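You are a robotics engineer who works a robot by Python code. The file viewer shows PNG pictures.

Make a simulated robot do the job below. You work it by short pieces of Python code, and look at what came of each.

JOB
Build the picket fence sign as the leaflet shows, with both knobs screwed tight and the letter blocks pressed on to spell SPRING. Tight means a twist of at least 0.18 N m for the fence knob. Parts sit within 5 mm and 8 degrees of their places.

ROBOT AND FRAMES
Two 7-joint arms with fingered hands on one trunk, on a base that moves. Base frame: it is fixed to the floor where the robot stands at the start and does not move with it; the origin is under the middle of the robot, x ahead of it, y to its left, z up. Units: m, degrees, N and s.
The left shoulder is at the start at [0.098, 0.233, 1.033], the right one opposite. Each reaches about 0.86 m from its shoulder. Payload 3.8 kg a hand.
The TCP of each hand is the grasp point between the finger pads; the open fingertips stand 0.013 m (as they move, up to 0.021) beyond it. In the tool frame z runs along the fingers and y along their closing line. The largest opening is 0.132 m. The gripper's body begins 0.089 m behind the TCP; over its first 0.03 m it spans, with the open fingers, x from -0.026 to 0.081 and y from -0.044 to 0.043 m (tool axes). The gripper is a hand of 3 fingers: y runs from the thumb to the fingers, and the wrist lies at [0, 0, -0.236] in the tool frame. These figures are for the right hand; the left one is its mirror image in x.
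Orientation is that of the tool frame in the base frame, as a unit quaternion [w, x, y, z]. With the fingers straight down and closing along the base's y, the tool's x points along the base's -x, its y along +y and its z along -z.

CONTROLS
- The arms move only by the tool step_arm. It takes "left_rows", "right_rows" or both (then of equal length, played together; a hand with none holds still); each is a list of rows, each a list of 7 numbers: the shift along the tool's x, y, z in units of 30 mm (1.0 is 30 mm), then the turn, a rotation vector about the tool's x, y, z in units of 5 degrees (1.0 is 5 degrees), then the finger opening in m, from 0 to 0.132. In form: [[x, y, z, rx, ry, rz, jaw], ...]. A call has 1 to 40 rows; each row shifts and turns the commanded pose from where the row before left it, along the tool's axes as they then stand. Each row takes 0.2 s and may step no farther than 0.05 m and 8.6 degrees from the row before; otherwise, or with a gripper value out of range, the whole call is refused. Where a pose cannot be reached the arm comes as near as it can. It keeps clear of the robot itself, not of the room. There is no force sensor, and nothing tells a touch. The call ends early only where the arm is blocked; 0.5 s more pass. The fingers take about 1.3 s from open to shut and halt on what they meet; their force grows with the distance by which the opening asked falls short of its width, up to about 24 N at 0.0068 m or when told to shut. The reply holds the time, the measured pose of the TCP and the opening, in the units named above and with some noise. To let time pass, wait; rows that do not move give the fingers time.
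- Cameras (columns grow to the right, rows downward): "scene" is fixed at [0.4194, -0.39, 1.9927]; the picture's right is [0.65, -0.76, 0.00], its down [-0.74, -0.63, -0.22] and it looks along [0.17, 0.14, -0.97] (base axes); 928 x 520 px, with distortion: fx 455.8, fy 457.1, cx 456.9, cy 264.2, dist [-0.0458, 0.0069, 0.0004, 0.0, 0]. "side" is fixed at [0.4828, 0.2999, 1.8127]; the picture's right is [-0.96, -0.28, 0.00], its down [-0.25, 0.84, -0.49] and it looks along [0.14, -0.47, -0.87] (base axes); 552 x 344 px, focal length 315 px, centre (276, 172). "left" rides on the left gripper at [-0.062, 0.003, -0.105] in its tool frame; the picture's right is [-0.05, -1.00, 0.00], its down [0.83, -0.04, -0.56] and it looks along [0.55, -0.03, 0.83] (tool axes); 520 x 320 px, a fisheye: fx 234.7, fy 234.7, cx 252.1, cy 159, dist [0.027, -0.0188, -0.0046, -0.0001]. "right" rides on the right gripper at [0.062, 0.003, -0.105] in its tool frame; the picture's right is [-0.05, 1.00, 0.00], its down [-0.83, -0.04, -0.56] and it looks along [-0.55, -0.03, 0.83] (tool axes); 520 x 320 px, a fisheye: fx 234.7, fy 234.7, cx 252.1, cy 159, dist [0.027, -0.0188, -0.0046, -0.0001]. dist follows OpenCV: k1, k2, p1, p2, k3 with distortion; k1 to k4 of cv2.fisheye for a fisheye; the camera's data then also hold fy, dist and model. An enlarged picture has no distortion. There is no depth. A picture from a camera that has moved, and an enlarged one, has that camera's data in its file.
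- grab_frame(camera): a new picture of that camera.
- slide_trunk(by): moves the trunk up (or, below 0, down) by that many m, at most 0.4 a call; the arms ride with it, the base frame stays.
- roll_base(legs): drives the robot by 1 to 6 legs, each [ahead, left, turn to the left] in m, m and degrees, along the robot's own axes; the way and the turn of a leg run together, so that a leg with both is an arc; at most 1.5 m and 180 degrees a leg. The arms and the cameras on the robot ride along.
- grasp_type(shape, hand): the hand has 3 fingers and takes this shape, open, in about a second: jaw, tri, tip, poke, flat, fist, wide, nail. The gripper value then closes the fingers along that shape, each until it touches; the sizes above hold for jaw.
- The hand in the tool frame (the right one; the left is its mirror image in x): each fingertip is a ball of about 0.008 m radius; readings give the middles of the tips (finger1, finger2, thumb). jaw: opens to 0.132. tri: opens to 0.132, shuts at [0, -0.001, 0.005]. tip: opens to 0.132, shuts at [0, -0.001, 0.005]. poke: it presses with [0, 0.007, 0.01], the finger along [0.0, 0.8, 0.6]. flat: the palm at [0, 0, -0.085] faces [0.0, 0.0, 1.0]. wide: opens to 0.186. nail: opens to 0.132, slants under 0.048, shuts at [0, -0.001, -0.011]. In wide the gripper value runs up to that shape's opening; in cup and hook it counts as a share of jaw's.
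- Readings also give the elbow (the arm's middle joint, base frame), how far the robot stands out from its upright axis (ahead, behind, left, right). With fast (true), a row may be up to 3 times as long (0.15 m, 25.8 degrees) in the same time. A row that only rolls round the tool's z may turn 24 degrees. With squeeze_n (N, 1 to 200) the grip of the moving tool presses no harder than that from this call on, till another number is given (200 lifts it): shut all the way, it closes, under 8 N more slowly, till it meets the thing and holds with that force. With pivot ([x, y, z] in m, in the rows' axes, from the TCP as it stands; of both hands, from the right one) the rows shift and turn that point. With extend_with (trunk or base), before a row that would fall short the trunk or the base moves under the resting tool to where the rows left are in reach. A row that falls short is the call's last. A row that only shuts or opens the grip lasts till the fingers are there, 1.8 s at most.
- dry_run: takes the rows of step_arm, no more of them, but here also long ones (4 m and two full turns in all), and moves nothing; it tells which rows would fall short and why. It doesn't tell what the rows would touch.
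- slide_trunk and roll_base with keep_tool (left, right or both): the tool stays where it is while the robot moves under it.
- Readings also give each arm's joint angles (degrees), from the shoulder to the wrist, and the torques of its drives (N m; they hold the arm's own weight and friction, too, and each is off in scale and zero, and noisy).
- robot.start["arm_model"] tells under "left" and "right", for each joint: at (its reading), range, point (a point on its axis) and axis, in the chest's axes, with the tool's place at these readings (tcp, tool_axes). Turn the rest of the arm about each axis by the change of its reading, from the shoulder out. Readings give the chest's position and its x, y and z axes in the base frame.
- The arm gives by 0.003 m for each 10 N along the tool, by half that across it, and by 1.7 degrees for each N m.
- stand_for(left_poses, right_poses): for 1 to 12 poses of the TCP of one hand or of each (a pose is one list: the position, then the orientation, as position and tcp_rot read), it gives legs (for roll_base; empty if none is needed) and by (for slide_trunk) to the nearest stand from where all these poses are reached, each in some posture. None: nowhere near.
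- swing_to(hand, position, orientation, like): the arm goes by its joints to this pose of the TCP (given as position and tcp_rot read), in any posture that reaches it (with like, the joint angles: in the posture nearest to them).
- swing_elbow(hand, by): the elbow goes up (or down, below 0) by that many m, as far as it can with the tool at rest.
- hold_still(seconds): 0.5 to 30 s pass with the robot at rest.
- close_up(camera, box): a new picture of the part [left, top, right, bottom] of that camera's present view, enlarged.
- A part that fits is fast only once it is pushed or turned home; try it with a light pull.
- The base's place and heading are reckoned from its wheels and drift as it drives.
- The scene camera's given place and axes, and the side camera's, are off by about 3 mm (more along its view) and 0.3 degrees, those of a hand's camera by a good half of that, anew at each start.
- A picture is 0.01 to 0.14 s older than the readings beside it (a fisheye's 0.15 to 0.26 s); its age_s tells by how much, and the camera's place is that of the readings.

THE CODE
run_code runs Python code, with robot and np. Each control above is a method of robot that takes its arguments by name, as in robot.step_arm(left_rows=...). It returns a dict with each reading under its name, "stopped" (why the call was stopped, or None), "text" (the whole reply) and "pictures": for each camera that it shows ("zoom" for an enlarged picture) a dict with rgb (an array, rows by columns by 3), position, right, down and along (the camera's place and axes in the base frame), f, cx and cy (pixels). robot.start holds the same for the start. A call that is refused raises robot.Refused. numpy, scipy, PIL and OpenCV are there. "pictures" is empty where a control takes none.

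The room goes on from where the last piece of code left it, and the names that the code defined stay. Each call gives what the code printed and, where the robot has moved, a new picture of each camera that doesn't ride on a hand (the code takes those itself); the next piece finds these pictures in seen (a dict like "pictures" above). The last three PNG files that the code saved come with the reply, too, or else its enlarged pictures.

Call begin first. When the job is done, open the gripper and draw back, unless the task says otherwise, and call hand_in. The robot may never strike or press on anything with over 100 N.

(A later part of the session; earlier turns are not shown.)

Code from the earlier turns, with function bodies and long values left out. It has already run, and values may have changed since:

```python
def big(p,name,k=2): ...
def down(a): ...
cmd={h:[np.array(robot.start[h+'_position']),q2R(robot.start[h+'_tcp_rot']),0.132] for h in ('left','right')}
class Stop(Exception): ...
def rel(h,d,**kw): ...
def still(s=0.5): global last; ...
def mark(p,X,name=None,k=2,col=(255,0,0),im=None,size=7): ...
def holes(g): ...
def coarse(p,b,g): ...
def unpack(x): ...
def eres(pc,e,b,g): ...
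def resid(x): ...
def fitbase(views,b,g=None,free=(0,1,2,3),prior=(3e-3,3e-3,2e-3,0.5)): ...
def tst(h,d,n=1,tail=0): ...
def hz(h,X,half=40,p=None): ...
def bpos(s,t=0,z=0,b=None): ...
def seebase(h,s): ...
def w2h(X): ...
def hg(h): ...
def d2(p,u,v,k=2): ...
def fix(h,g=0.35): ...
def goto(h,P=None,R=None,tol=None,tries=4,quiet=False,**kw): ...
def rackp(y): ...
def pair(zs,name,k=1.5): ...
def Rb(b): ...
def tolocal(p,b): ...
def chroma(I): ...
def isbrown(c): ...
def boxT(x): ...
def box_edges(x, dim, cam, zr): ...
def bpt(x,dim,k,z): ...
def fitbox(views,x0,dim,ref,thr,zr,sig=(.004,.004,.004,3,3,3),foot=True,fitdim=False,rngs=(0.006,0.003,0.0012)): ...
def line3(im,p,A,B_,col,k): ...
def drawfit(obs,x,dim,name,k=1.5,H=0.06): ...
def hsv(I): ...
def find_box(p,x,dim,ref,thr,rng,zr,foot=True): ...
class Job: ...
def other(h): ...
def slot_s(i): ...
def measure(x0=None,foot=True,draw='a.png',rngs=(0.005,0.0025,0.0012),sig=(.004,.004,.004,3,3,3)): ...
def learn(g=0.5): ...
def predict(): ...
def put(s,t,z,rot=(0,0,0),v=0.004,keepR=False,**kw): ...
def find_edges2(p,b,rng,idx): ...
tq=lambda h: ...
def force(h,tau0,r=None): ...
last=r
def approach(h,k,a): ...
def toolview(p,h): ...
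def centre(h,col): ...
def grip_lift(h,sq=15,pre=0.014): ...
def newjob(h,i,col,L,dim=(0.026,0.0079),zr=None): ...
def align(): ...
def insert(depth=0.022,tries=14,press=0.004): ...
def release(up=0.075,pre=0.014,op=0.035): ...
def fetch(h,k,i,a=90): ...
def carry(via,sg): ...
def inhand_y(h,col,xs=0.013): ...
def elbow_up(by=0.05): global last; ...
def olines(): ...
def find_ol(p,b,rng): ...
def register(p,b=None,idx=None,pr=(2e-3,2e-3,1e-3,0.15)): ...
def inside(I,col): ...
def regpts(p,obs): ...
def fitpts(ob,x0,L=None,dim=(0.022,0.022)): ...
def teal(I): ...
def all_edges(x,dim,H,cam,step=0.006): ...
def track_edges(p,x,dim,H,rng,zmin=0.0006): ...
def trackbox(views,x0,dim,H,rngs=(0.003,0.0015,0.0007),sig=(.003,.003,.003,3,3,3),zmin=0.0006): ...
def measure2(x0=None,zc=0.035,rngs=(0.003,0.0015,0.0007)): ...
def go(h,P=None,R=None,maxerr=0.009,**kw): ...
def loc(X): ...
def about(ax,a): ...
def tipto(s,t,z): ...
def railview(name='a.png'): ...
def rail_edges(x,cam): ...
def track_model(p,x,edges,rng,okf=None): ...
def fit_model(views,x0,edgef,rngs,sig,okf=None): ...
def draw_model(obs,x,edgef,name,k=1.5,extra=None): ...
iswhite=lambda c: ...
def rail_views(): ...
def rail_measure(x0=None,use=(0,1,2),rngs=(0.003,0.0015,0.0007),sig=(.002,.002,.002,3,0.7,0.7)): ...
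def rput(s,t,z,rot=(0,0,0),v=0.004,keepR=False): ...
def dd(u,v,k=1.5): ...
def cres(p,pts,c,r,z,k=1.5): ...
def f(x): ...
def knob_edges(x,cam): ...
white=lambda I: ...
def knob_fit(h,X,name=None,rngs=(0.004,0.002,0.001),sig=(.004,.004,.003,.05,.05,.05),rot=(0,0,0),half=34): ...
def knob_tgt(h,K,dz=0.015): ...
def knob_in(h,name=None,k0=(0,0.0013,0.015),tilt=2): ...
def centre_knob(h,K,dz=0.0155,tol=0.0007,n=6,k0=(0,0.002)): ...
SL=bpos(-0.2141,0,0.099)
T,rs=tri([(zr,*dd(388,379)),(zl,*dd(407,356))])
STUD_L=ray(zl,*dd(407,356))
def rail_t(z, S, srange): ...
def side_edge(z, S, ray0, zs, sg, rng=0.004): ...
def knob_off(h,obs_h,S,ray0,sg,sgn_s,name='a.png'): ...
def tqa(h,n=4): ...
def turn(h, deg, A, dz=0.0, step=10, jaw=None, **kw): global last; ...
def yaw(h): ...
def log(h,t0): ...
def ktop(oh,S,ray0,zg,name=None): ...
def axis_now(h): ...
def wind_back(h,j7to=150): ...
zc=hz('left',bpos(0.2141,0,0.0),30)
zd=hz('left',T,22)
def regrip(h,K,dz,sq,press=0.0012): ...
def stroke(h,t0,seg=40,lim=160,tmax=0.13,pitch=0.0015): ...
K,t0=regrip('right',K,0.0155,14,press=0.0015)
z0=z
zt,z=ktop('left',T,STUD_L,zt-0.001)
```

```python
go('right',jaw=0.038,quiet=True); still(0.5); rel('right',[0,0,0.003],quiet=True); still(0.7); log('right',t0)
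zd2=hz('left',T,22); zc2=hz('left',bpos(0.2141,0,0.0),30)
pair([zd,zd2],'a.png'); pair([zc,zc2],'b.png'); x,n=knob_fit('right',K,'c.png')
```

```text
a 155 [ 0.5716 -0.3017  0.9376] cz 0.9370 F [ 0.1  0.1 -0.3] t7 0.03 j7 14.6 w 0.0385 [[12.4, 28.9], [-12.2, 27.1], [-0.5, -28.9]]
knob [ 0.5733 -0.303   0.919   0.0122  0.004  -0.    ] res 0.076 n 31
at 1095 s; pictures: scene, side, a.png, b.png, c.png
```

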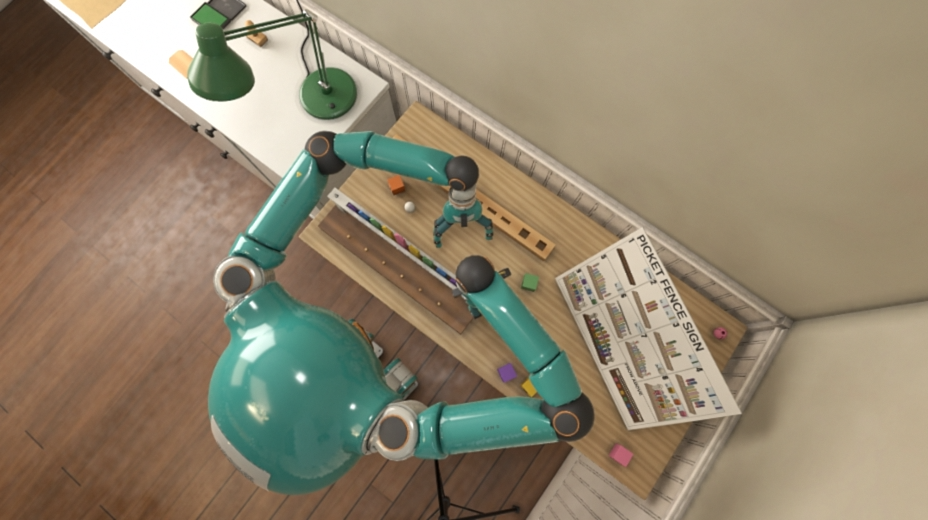

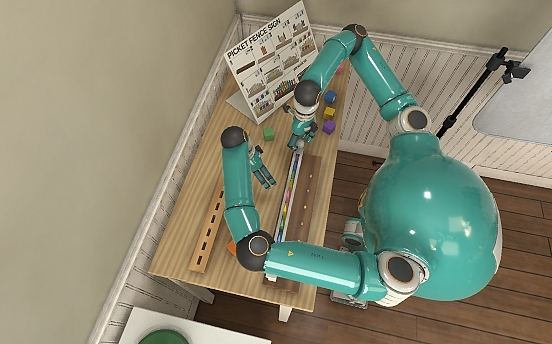

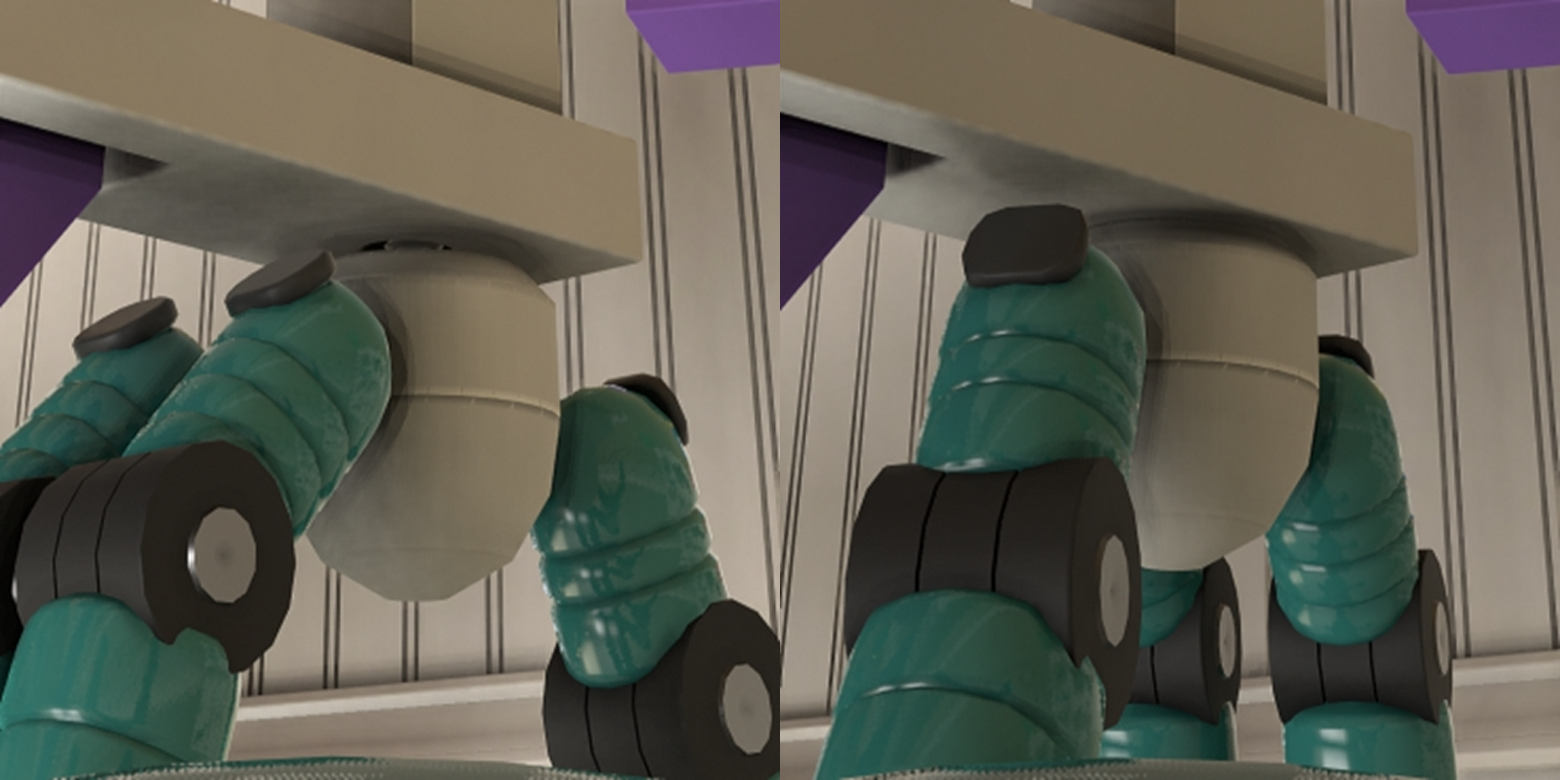

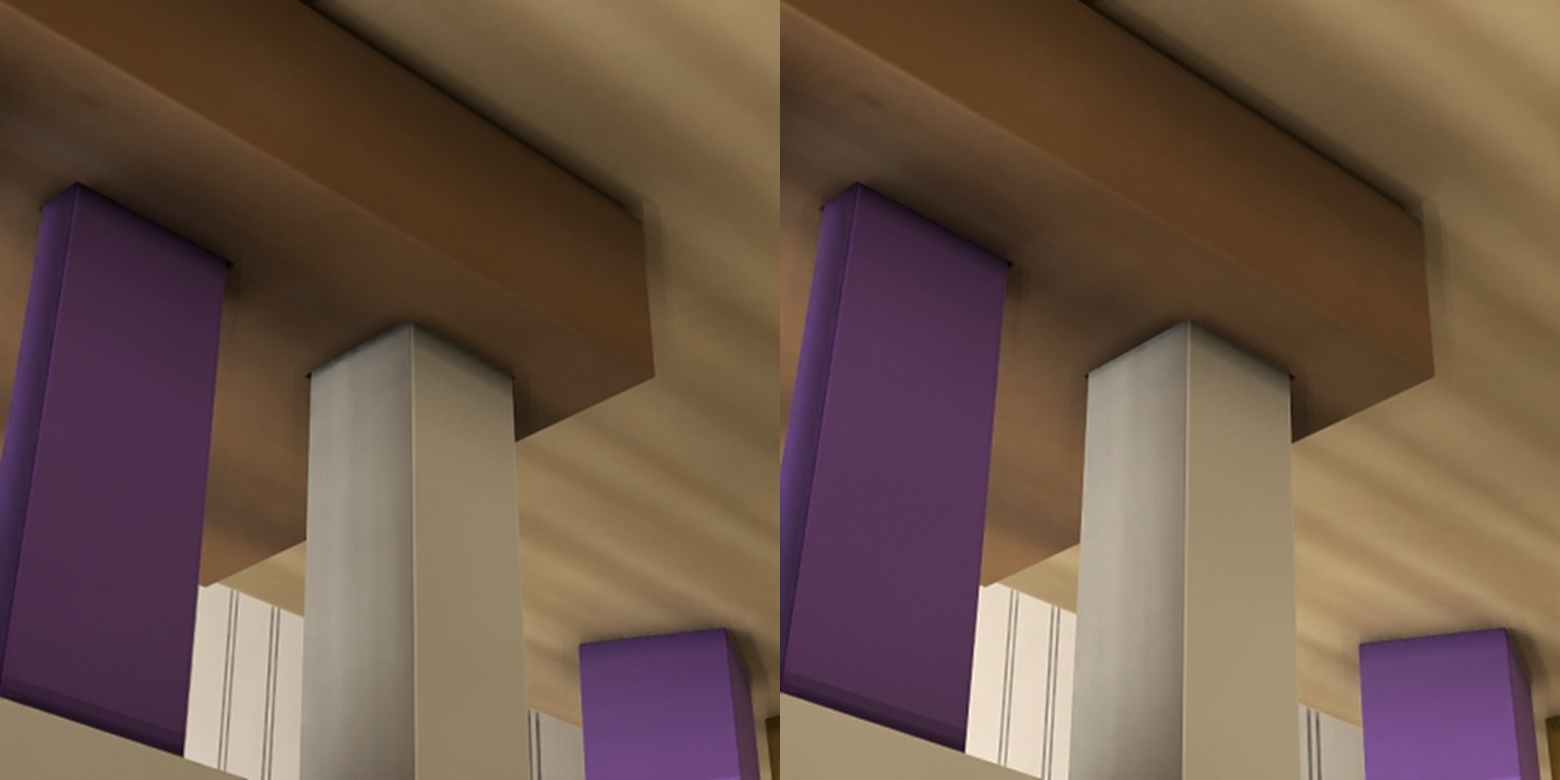

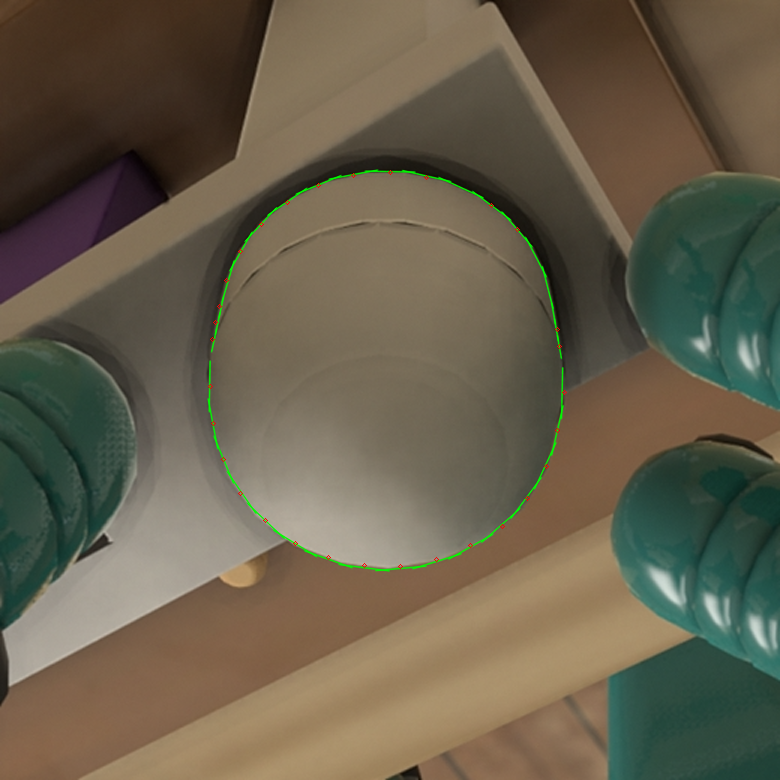

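```python
K,ok=centre_knob('right',x[:3],dz=0.0168,tol=0.0006,n=6,k0=(0,0.0024)); print(ok)
t0=tqa('right',3)
if ok:
    go('right',jaw=0.026,quiet=True); go('right',jaw=0.0,squeeze_n=16,quiet=True); still(0.5); log('right',t0)
    rel('right',[0,0,-0.0015],quiet=True); still(0.5); log('right',t0)
    print(stroke('right',t0,pitch=0.002,seg=15,tmax=0.10))
z=hz('left',T,22); pair([zd2,z],'a.png')
```

```text
knob [ 0.5733 -0.303   0.919   0.0122  0.0037 -0.    ] res 0.081 n 31
 in tool [ 2.   0.7 18.6]
knob [ 0.5754 -0.3035  0.9194  0.0112  0.0008 -0.    ] res 0.096 n 25
 in tool [ 2.2  2.  17.5]
knob [ 0.5741 -0.3023  0.9202  0.0155 -0.002  -0.    ] res 0.094 n 26
 in tool [-0.9  3.8 15.2]
knob [ 0.5742 -0.3034  0.9192  0.0069  0.0038 -0.    ] res 0.083 n 25
 in tool [ 0.6  2.2 17. ]
True
a 155 [ 0.5746 -0.3013  0.9364] cz 0.9363 F [ 0.1  0.  -1. ] t7 -0.01 j7 14.1 w 0.022 [[12.1, 18.5], [-12.0, 17.4], [0.4, -18.1]]
a 155 [ 0.5744 -0.3012  0.9351] cz 0.9348 F [ 0.4  0.8 -3.6] t7 0.02 j7 14.1 w 0.0223 [[12.1, 18.5], [-12.0, 17.4], [0.4, -18.1]]
a 140 [ 0.5751 -0.3013  0.935 ] cz 0.9347 F [ 0.5  1.8 -3.7] t7 0.07 j7 28.4 w 0.0223 [[12.1, 18.5], [-12.0, 17.4], [0.4, -18.1]]
a 125 [ 0.577  -0.3023  0.9361] cz 0.9346 F [ 0.3  1.2 -3.3] t7 0.05 j7 43.4 w 0.0223 [[12.1, 18.5], [-12.0, 17.4], [0.4, -18.1]]
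a 110 [ 0.5777 -0.3014  0.9363] cz 0.9345 F [ 0.5  1.4 -3.2] t7 0.07 j7 57.4 w 0.0223 [[12.1, 18.5], [-12.0, 17.4], [0.4, -18.1]]
a 95 [ 0.5776 -0.3019  0.9363] cz 0.9344 F [ 0.2  1.3 -2.7] t7 0.11 j7 72.5 w 0.0223 [[12.1, 18.5], [-12.0, 17.4], [0.4, -18.1]]
a 80 [ 0.5768 -0.3033  0.9366] cz 0.9344 F [ 0.4  1.  -3.8] t7 0.14 j7 87.0 w 0.0223 [[12.1, 18.5], [-12.0, 17.4], [0.4, -18.1]]
(75, True)
at 1109 s; pictures: scene, side, a.png
```

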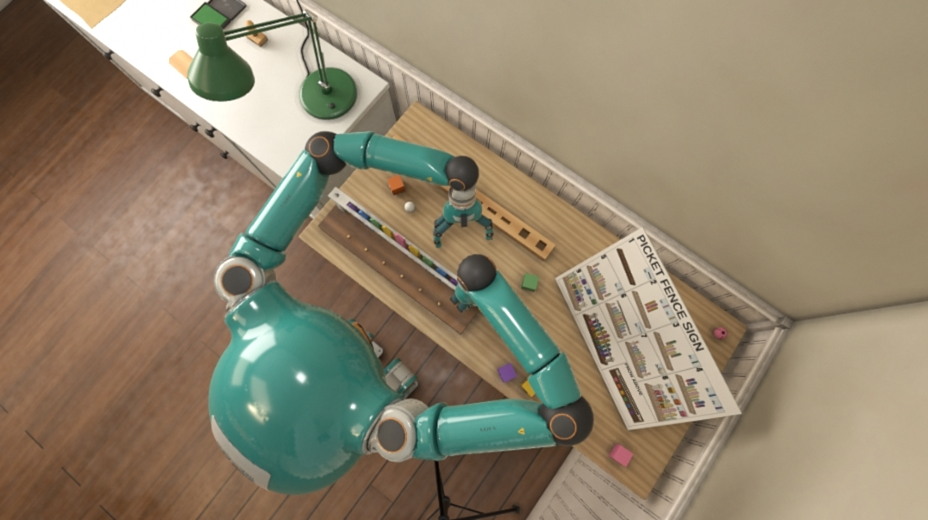

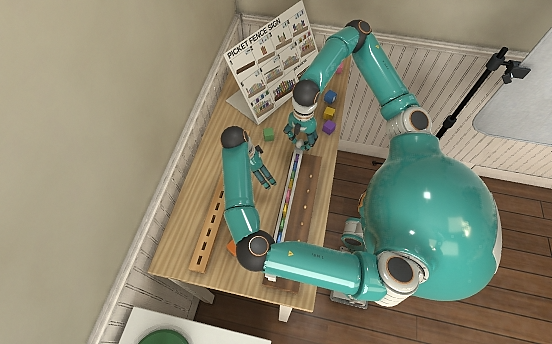

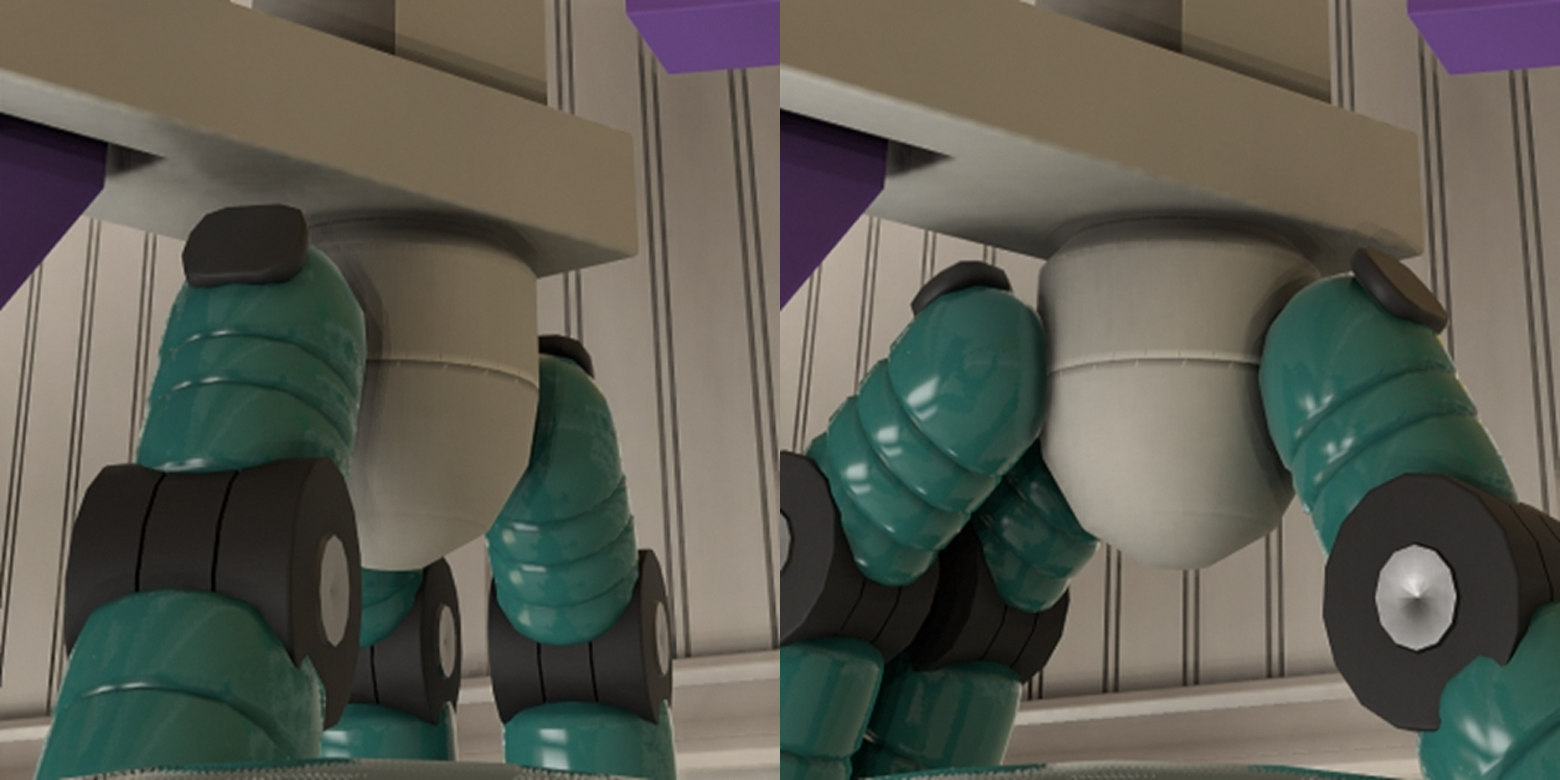

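```python
print('baseline',t0[6]); A=cmd['right'][0]+cmd['right'][1]@[0,0.0024,0]; zs_=[hz('right',K+[0,0,0.01],30)]
for i in range(7):
    turn('right',10,A,step=4,squeeze_n=20); ta=tqa('right',4); log('right',t0); print('   mean t7 %.3f'%(ta[6]-t0[6]))
    if ta[6]-t0[6]>0.28 or last['right_joint angles'][6]>155 or np.linalg.norm(force('right',t0))>9: break
zs_.append(hz('right',K+[0,0,0.01],30)); pair(zs_,'a.png'); pair([z,hz('left',T,22)],'b.png')
```

```text
baseline 0.023333333333333334
a 70 [ 0.577  -0.3032  0.935 ] cz 0.9344 F [ 0.2  0.8 -3.6] t7 0.18 j7 96.2 w 0.0223 [[12.8, 18.1], [-12.0, 17.4], [0.4, -18.1]]
   mean t7 0.147
a 60 [ 0.5774 -0.3045  0.9354] cz 0.9344 F [-0.5  3.4 -1.5] t7 0.19 j7 106.3 w 0.0222 [[12.8, 18.1], [-12.0, 17.4], [0.4, -18.1]]
   mean t7 0.154
a 50 [ 0.5768 -0.3048  0.9366] cz 0.9344 F [-0.   0.5 -0.6] t7 0.19 j7 115.9 w 0.0222 [[12.8, 18.1], [-12.0, 17.4], [0.4, -18.1]]
   mean t7 0.179
a 40 [ 0.577  -0.3048  0.9366] cz 0.9344 F [-0.   3.5 -1.8] t7 0.27 j7 125.5 w 0.0224 [[12.8, 18.1], [-11.9, 16.1], [0.4, -18.1]]
   mean t7 0.237
a 30 [ 0.5755 -0.3057  0.9356] cz 0.9344 F [-0.3  4.4 -3.2] t7 0.29 j7 135.2 w 0.0229 [[11.8, 17.1], [-11.9, 16.1], [0.4, -18.1]]
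   mean t7 0.274
a 20 [ 0.5758 -0.3067  0.9355] cz 0.9344 F [ 0.7  2.4 -3.5] t7 0.29 j7 144.9 w 0.023 [[11.8, 17.1], [-12.6, 17.2], [0.4, -18.1]]
   mean t7 0.289
at 1127 s; pictures: scene, side, a.png, b.png
```

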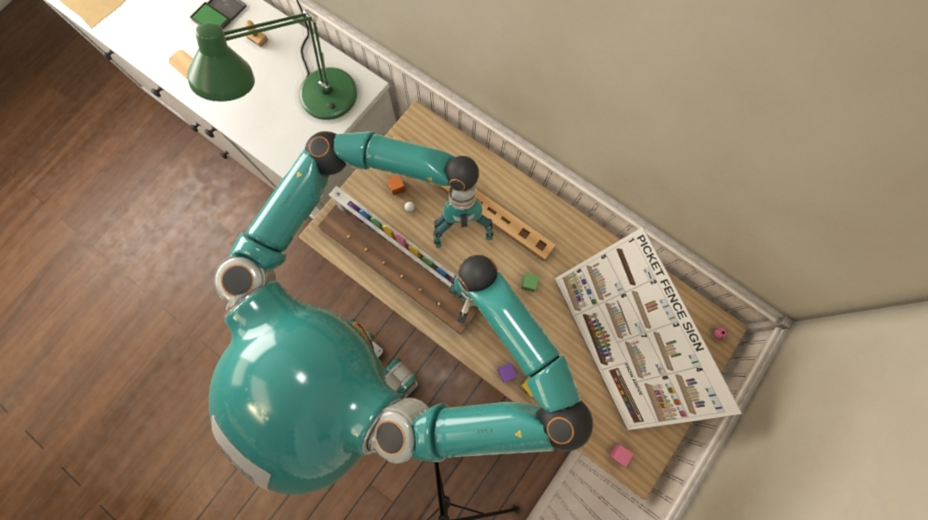

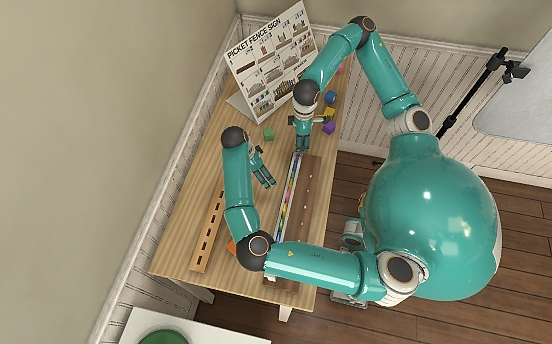

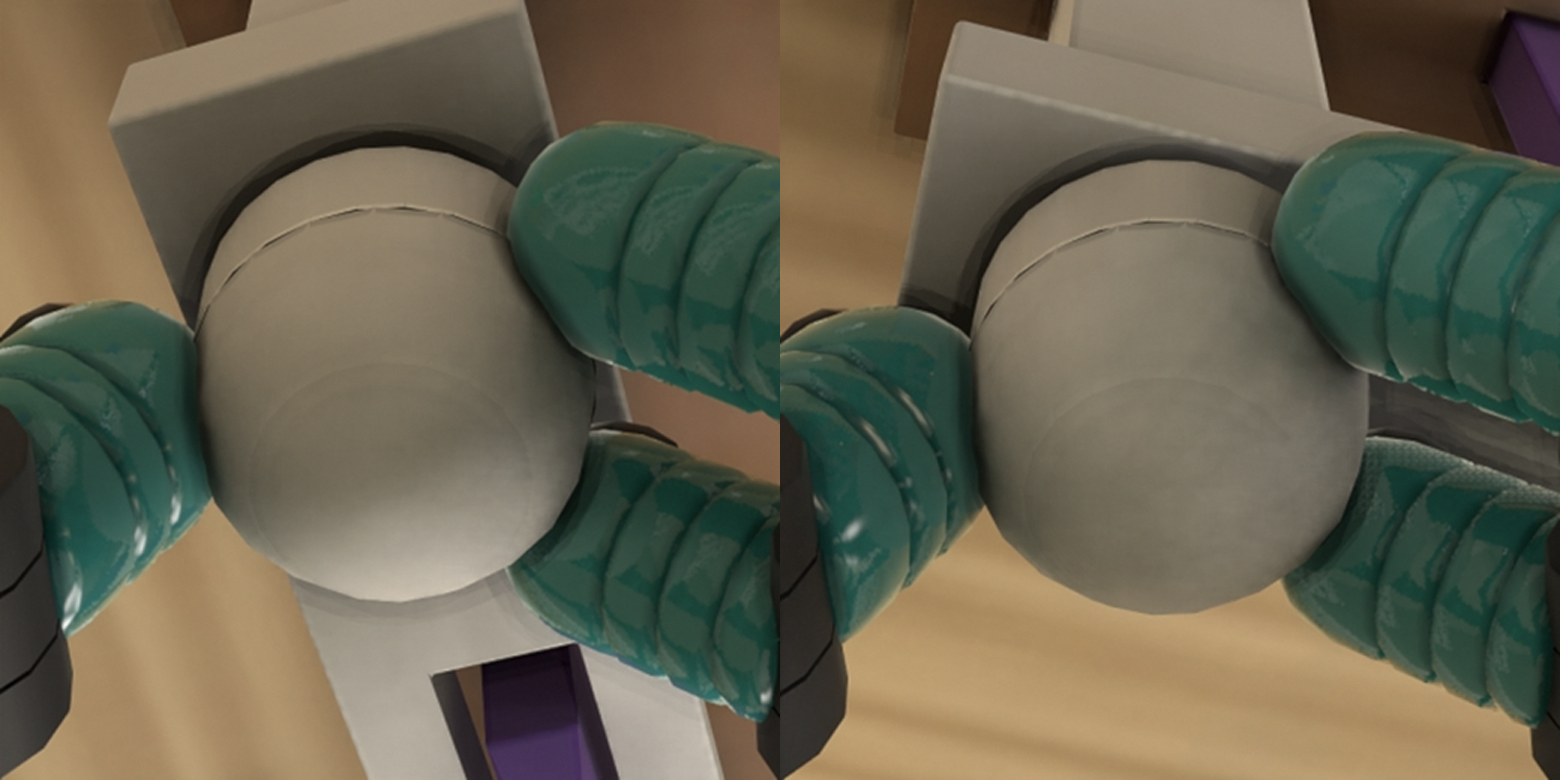

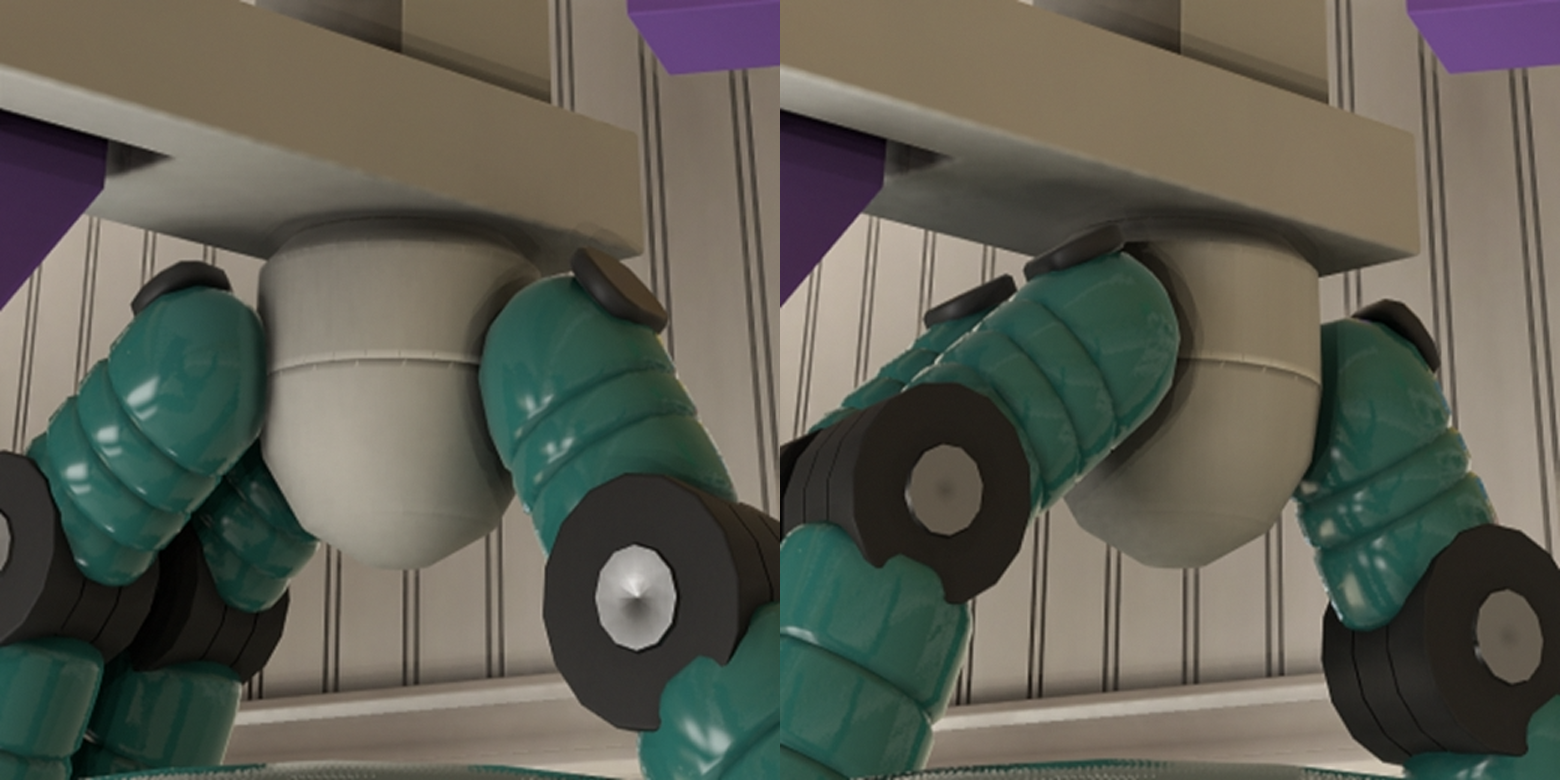

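```python
rel('right',[0,0,0.0012],quiet=True); ta=tqa('right',3); log('right',t0); print('   mean t7 %.3f'%(ta[6]-t0[6]))
turn('right',8,A,step=3,squeeze_n=20); ta=tqa('right',5); log('right',t0); print('   mean t7 %.3f'%(ta[6]-t0[6]))
z1=hz('left',T,22)
go('right',jaw=0.038,quiet=True); still(0.5); ta=tqa('right',4); print('free',ta[6]-t0[6])
goto('right',cmd['right'][0]+[0,0,0.04],v=0.008)
pair([z1,hz('left',T,22)],'a.png')
```

```text
a 20 [ 0.5761 -0.3064  0.9359] cz 0.9356 F [ 0.4  4.9 -0.9] t7 0.28 j7 145.0 w 0.0222 [[11.7, 16.8], [-12.6, 17.2], [0.4, -18.1]]
   mean t7 0.253
a 12 [ 0.5758 -0.3064  0.936 ] cz 0.9356 F [ 0.6  6.  -1.2] t7 0.35 j7 152.4 w 0.0222 [[11.7, 16.8], [-12.6, 17.2], [0.4, -18.1]]
   mean t7 0.319
free 0.009166666666666667
right t=1138 [ 0.5762 -0.3047  0.9766] err [-0.1 -0.1  1. ] rot [ 0.3 -0.3  0.1] w 0.0393 q [149.  76. -89. 119. -59.  91. 151.] lamp 0.16
at 1138 s; pictures: scene, side, a.png
```

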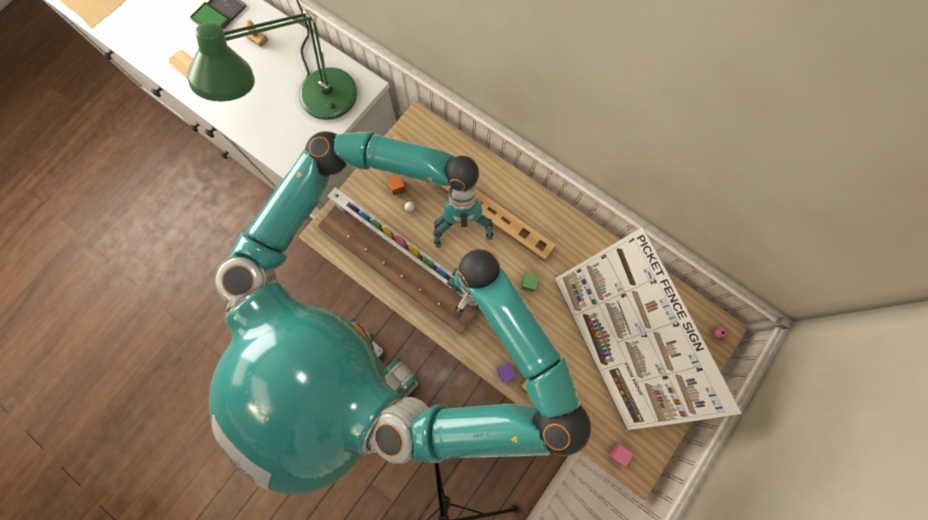

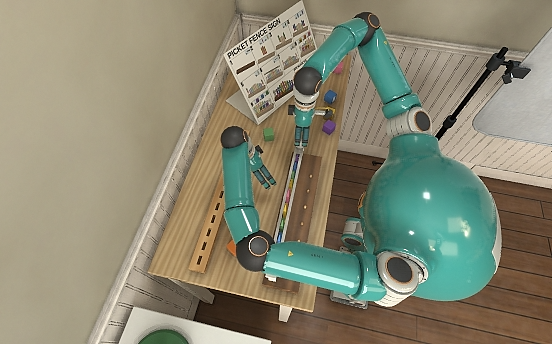

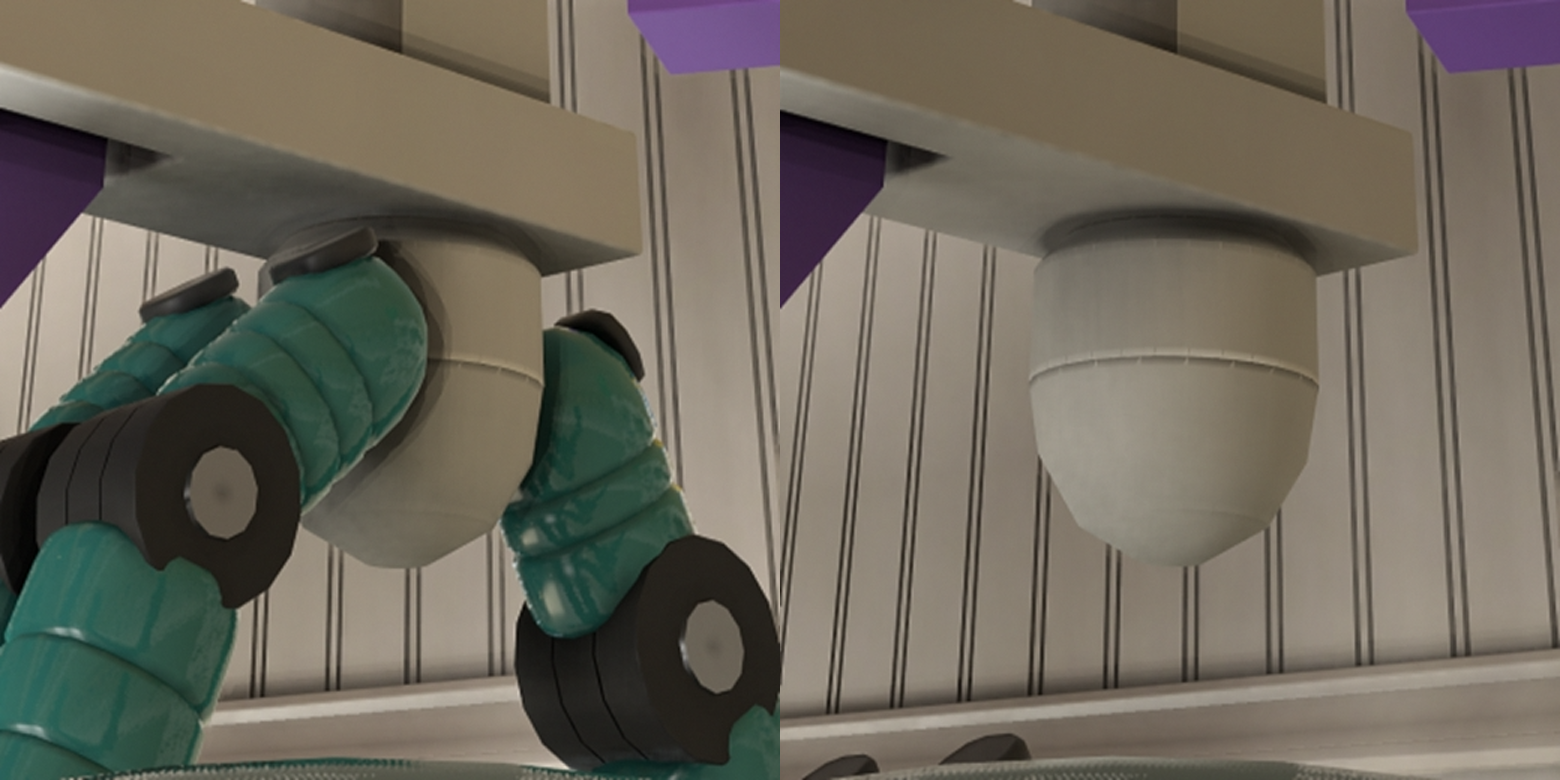

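```python
goto('right',[0.58,-0.36,1.0],down(90),v=0.02,w=8)
goto('right',[0.60,-0.38,1.0],down(140),v=0.02,w=8)
goto('left',[0.68,-0.14,0.91],down(50),v=0.015,jaw=0.044,w=4)
goto('left',[0.672,-0.06,0.90],down(70),v=0.015)
goto('left',[0.668,-0.005,0.885],down(80),v=0.012)
p=hg('left'); mark(p,[[0.668,-0.003,0.812]],'a.png')
```

```text
right t=1141 [ 0.5798 -0.3603  0.9998] err [-0.2 -0.3 -0.2] rot [ 0.2 -0.2  0.2] w 0.0393 q [143.  84. -78. 117. -59. 100.  67.] lamp 0.16
right t=1144 [ 0.5995 -0.3808  0.9991] err [-0.5 -0.8 -0.9] rot [-0.1  0.  -0.2] w 0.0393 q [136.  84. -73. 113. -62. 103.  13.] lamp 0.16
left t=1146 [ 0.6804 -0.1388  0.9116] err [0.4 1.2 1.6] rot [-0.   0.4  0.2] w 0.0426 q [134.  45. -82.  89. -72.  91.  34.] lamp 0.145
left t=1148 [ 0.6713 -0.0607  0.8996] err [-0.7 -0.7 -0.4] rot [-0.1  0.1  0. ] w 0.0439 q [132.  59. -83. 101. -73.  89.  51.] lamp 0.072
left t=1150 [ 0.6673 -0.0052  0.8855] err [-0.7 -0.2  0.5] rot [0.1 0.2 0. ] w 0.0439 q [131.  67. -86. 106. -73.  87.  56.] lamp 0.034
at 1150 s; pictures: scene, side, a.png
```

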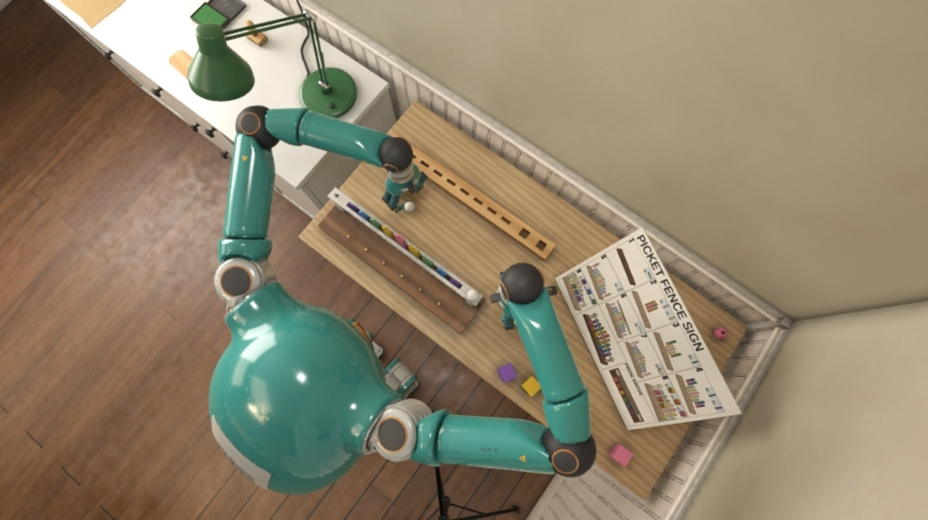

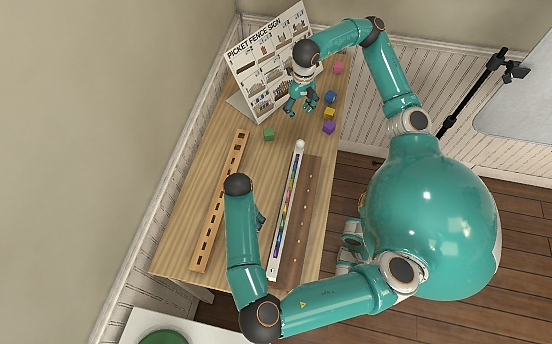

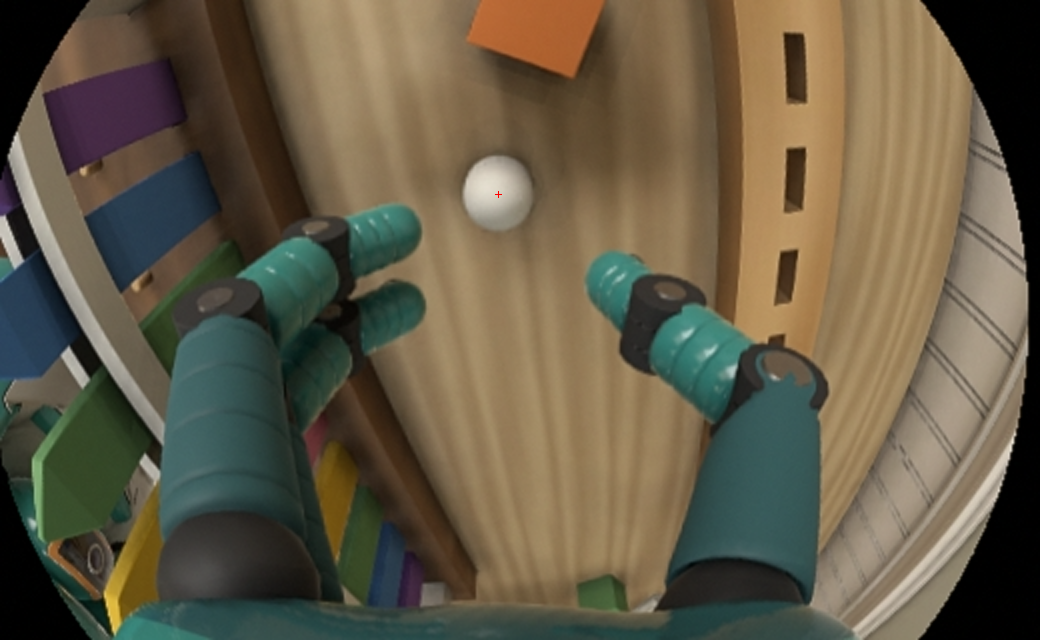

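```python
print(last['left_elbow'])
K=np.array([0.668,-0.003,0.803])
x,n=knob_fit('left',K); K=x[:3].copy()
goto('left',knob_tgt('left',K,0.055),v=0.008); x,n=knob_fit('left',K); K=x[:3].copy()
assert n>20
goto('left',knob_tgt('left',K,0.032),v=0.006); x,n=knob_fit('left',K); K=x[:3].copy()
assert n>20
goto('left',knob_tgt('left',K,0.018),v=0.005)
K,ok=centre_knob('left',K,dz=0.0153,tol=0.0007,k0=(0,0.002)); print(ok,last['left_elbow'])
x,n=knob_fit('left',K,'a.png')
```

```text
[0.5233, 0.2548, 1.1317]
knob [ 0.6684 -0.0037  0.8027 -0.0067 -0.0049  0.    ] res 0.045 n 33
left t=1151 [ 0.6705 -0.0044  0.8557] err [ 0.8 -0.5 -2. ] rot [0.1 0.2 0. ] w 0.0439 q [128.  67. -87. 107. -76.  84.  56.] lamp 0.031
knob [ 0.6676 -0.0033  0.8035 -0.0078 -0.0062  0.    ] res 0.049 n 33
left t=1153 [ 0.6697 -0.0047  0.8346] err [ 0.9 -1.2 -0.9] rot [0.  0.1 0. ] w 0.0439 q [126.  66. -87. 107. -78.  82.  57.] lamp 0.03
knob [ 0.6683 -0.0045  0.803  -0.0064  0.0031 -0.    ] res 0.072 n 31
left t=1154 [ 0.6693 -0.0064  0.8205] err [-0.2 -1.7 -0.5] rot [0.  0.1 0. ] w 0.0439 q [124.  66. -88. 108. -80.  81.  58.] lamp 0.031
knob [ 0.6671 -0.0038  0.8021 -0.0059  0.0065 -0.    ] res 0.087 n 32
 in tool [-2.2  2.5 18.4]
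knob [ 0.6675 -0.0043  0.8009 -0.0087  0.001   0.    ] res 0.090 n 33
 in tool [ 2.3  2.9 16. ]
knob [ 0.668  -0.0043  0.8013 -0.0105 -0.0045  0.    ] res 0.095 n 33
 in tool [-0.4  1.2 16.1]
True [0.533, 0.2592, 1.0983]
knob [ 0.6679 -0.0044  0.8011 -0.0099 -0.0009 -0.    ] res 0.086 n 33
at 1156 s; pictures: scene, side, a.png
```

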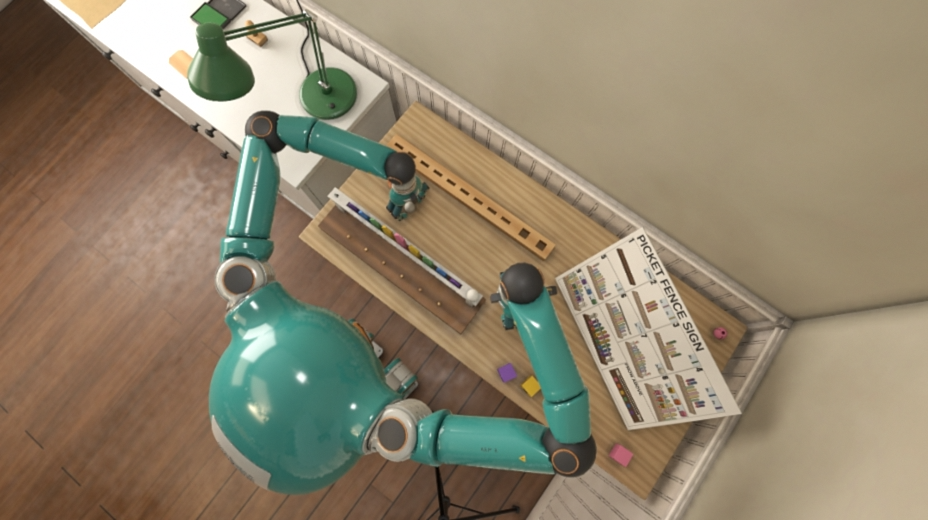

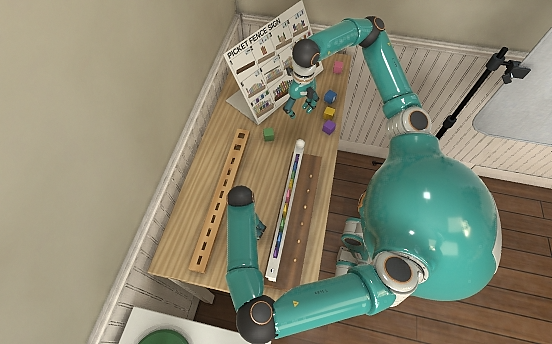

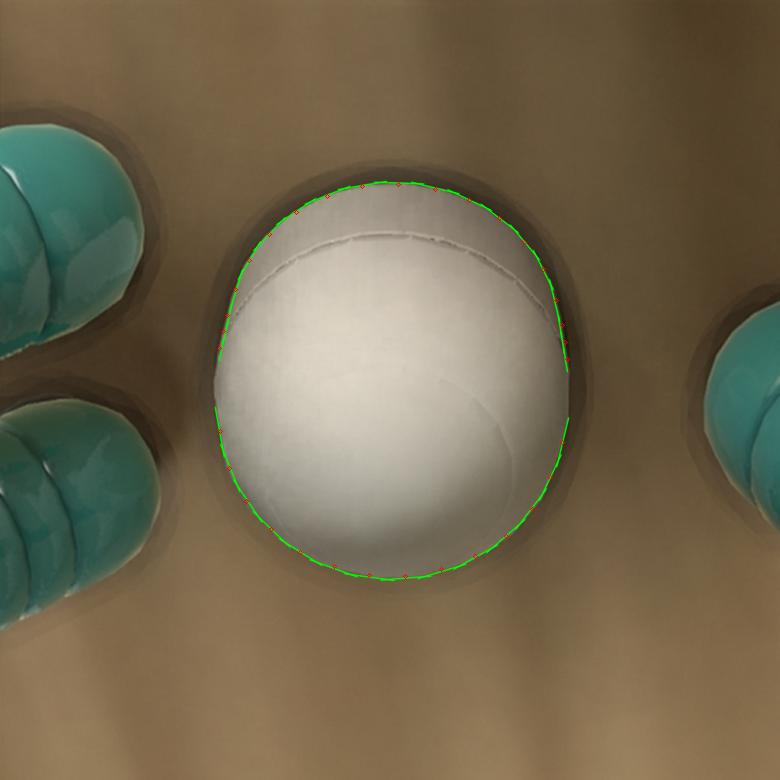

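```python
go('left',jaw=0.028,quiet=True); go('left',jaw=0.0,squeeze_n=7,quiet=True); still(0.5)
print(last['left_gripper_width'],last['left_fingertips'])
rel('left',[0,0,0.02],v=0.005,quiet=True); still(0.5)
k,x=knob_in('left','a.png')
goto('left',[0.662,-0.008,0.90],v=0.012)
goto('left',[0.655,-0.008,0.985],v=0.012)
goto('left',[0.62,0.04,0.99],v=0.012)
goto('left',[0.585,0.09,0.985],down(88),v=0.012)
goto('left',[0.548,0.175,0.975],down(93.3),v=0.012)
zl=hz('left',SL,45); big(zl,'b.png',1.5); print(last['left_elbow'])
```

```text
0.0193 [[-0.0116, 0.0185, 0.0041], [0.0121, 0.0176, 0.006], [-0.0002, -0.0191, 0.0039]]
knob in tool [-1.1  0.6 13.1] tilt [-1.5 -1.1] res 0.046 25
left t=1163 [ 0.6636 -0.0067  0.9006] err [1.6 1.3 0.6] rot [0. 0. 0.] w 0.0193 q [132.  68. -84. 106. -72.  89.  57.] lamp 0.036
left t=1165 [ 0.6558 -0.0057  0.9868] err [0.8 2.3 1.8] rot [ 0.   0.  -0.2] w 0.0193 q [141.  68. -81. 101. -64.  98.  56.] lamp 0.058
left t=1167 [0.6186 0.0396 0.9868] err [-1.4 -0.4 -3.2] rot [ 0.   0.  -0.1] w 0.0193 q [140.  78. -80. 110. -63.  99.  56.] lamp 0.035
left t=1170 [0.5835 0.0914 0.9867] err [-1.5  1.4  1.7] rot [-0.1 -0.2 -0.1] w 0.0196 q [141.  90. -80. 119. -61.  99.  60.] lamp 0.041
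left t=1172 [0.5475 0.1761 0.9753] err [-0.5  1.1  0.3] rot [-0.2 -0.2  0. ] w 0.0198 q [137. 107. -78. 124. -62. 102.  54.] lamp 0.062
[0.3443, 0.3807, 1.1343]
at 1172 s; pictures: scene, side, a.png, b.png
```

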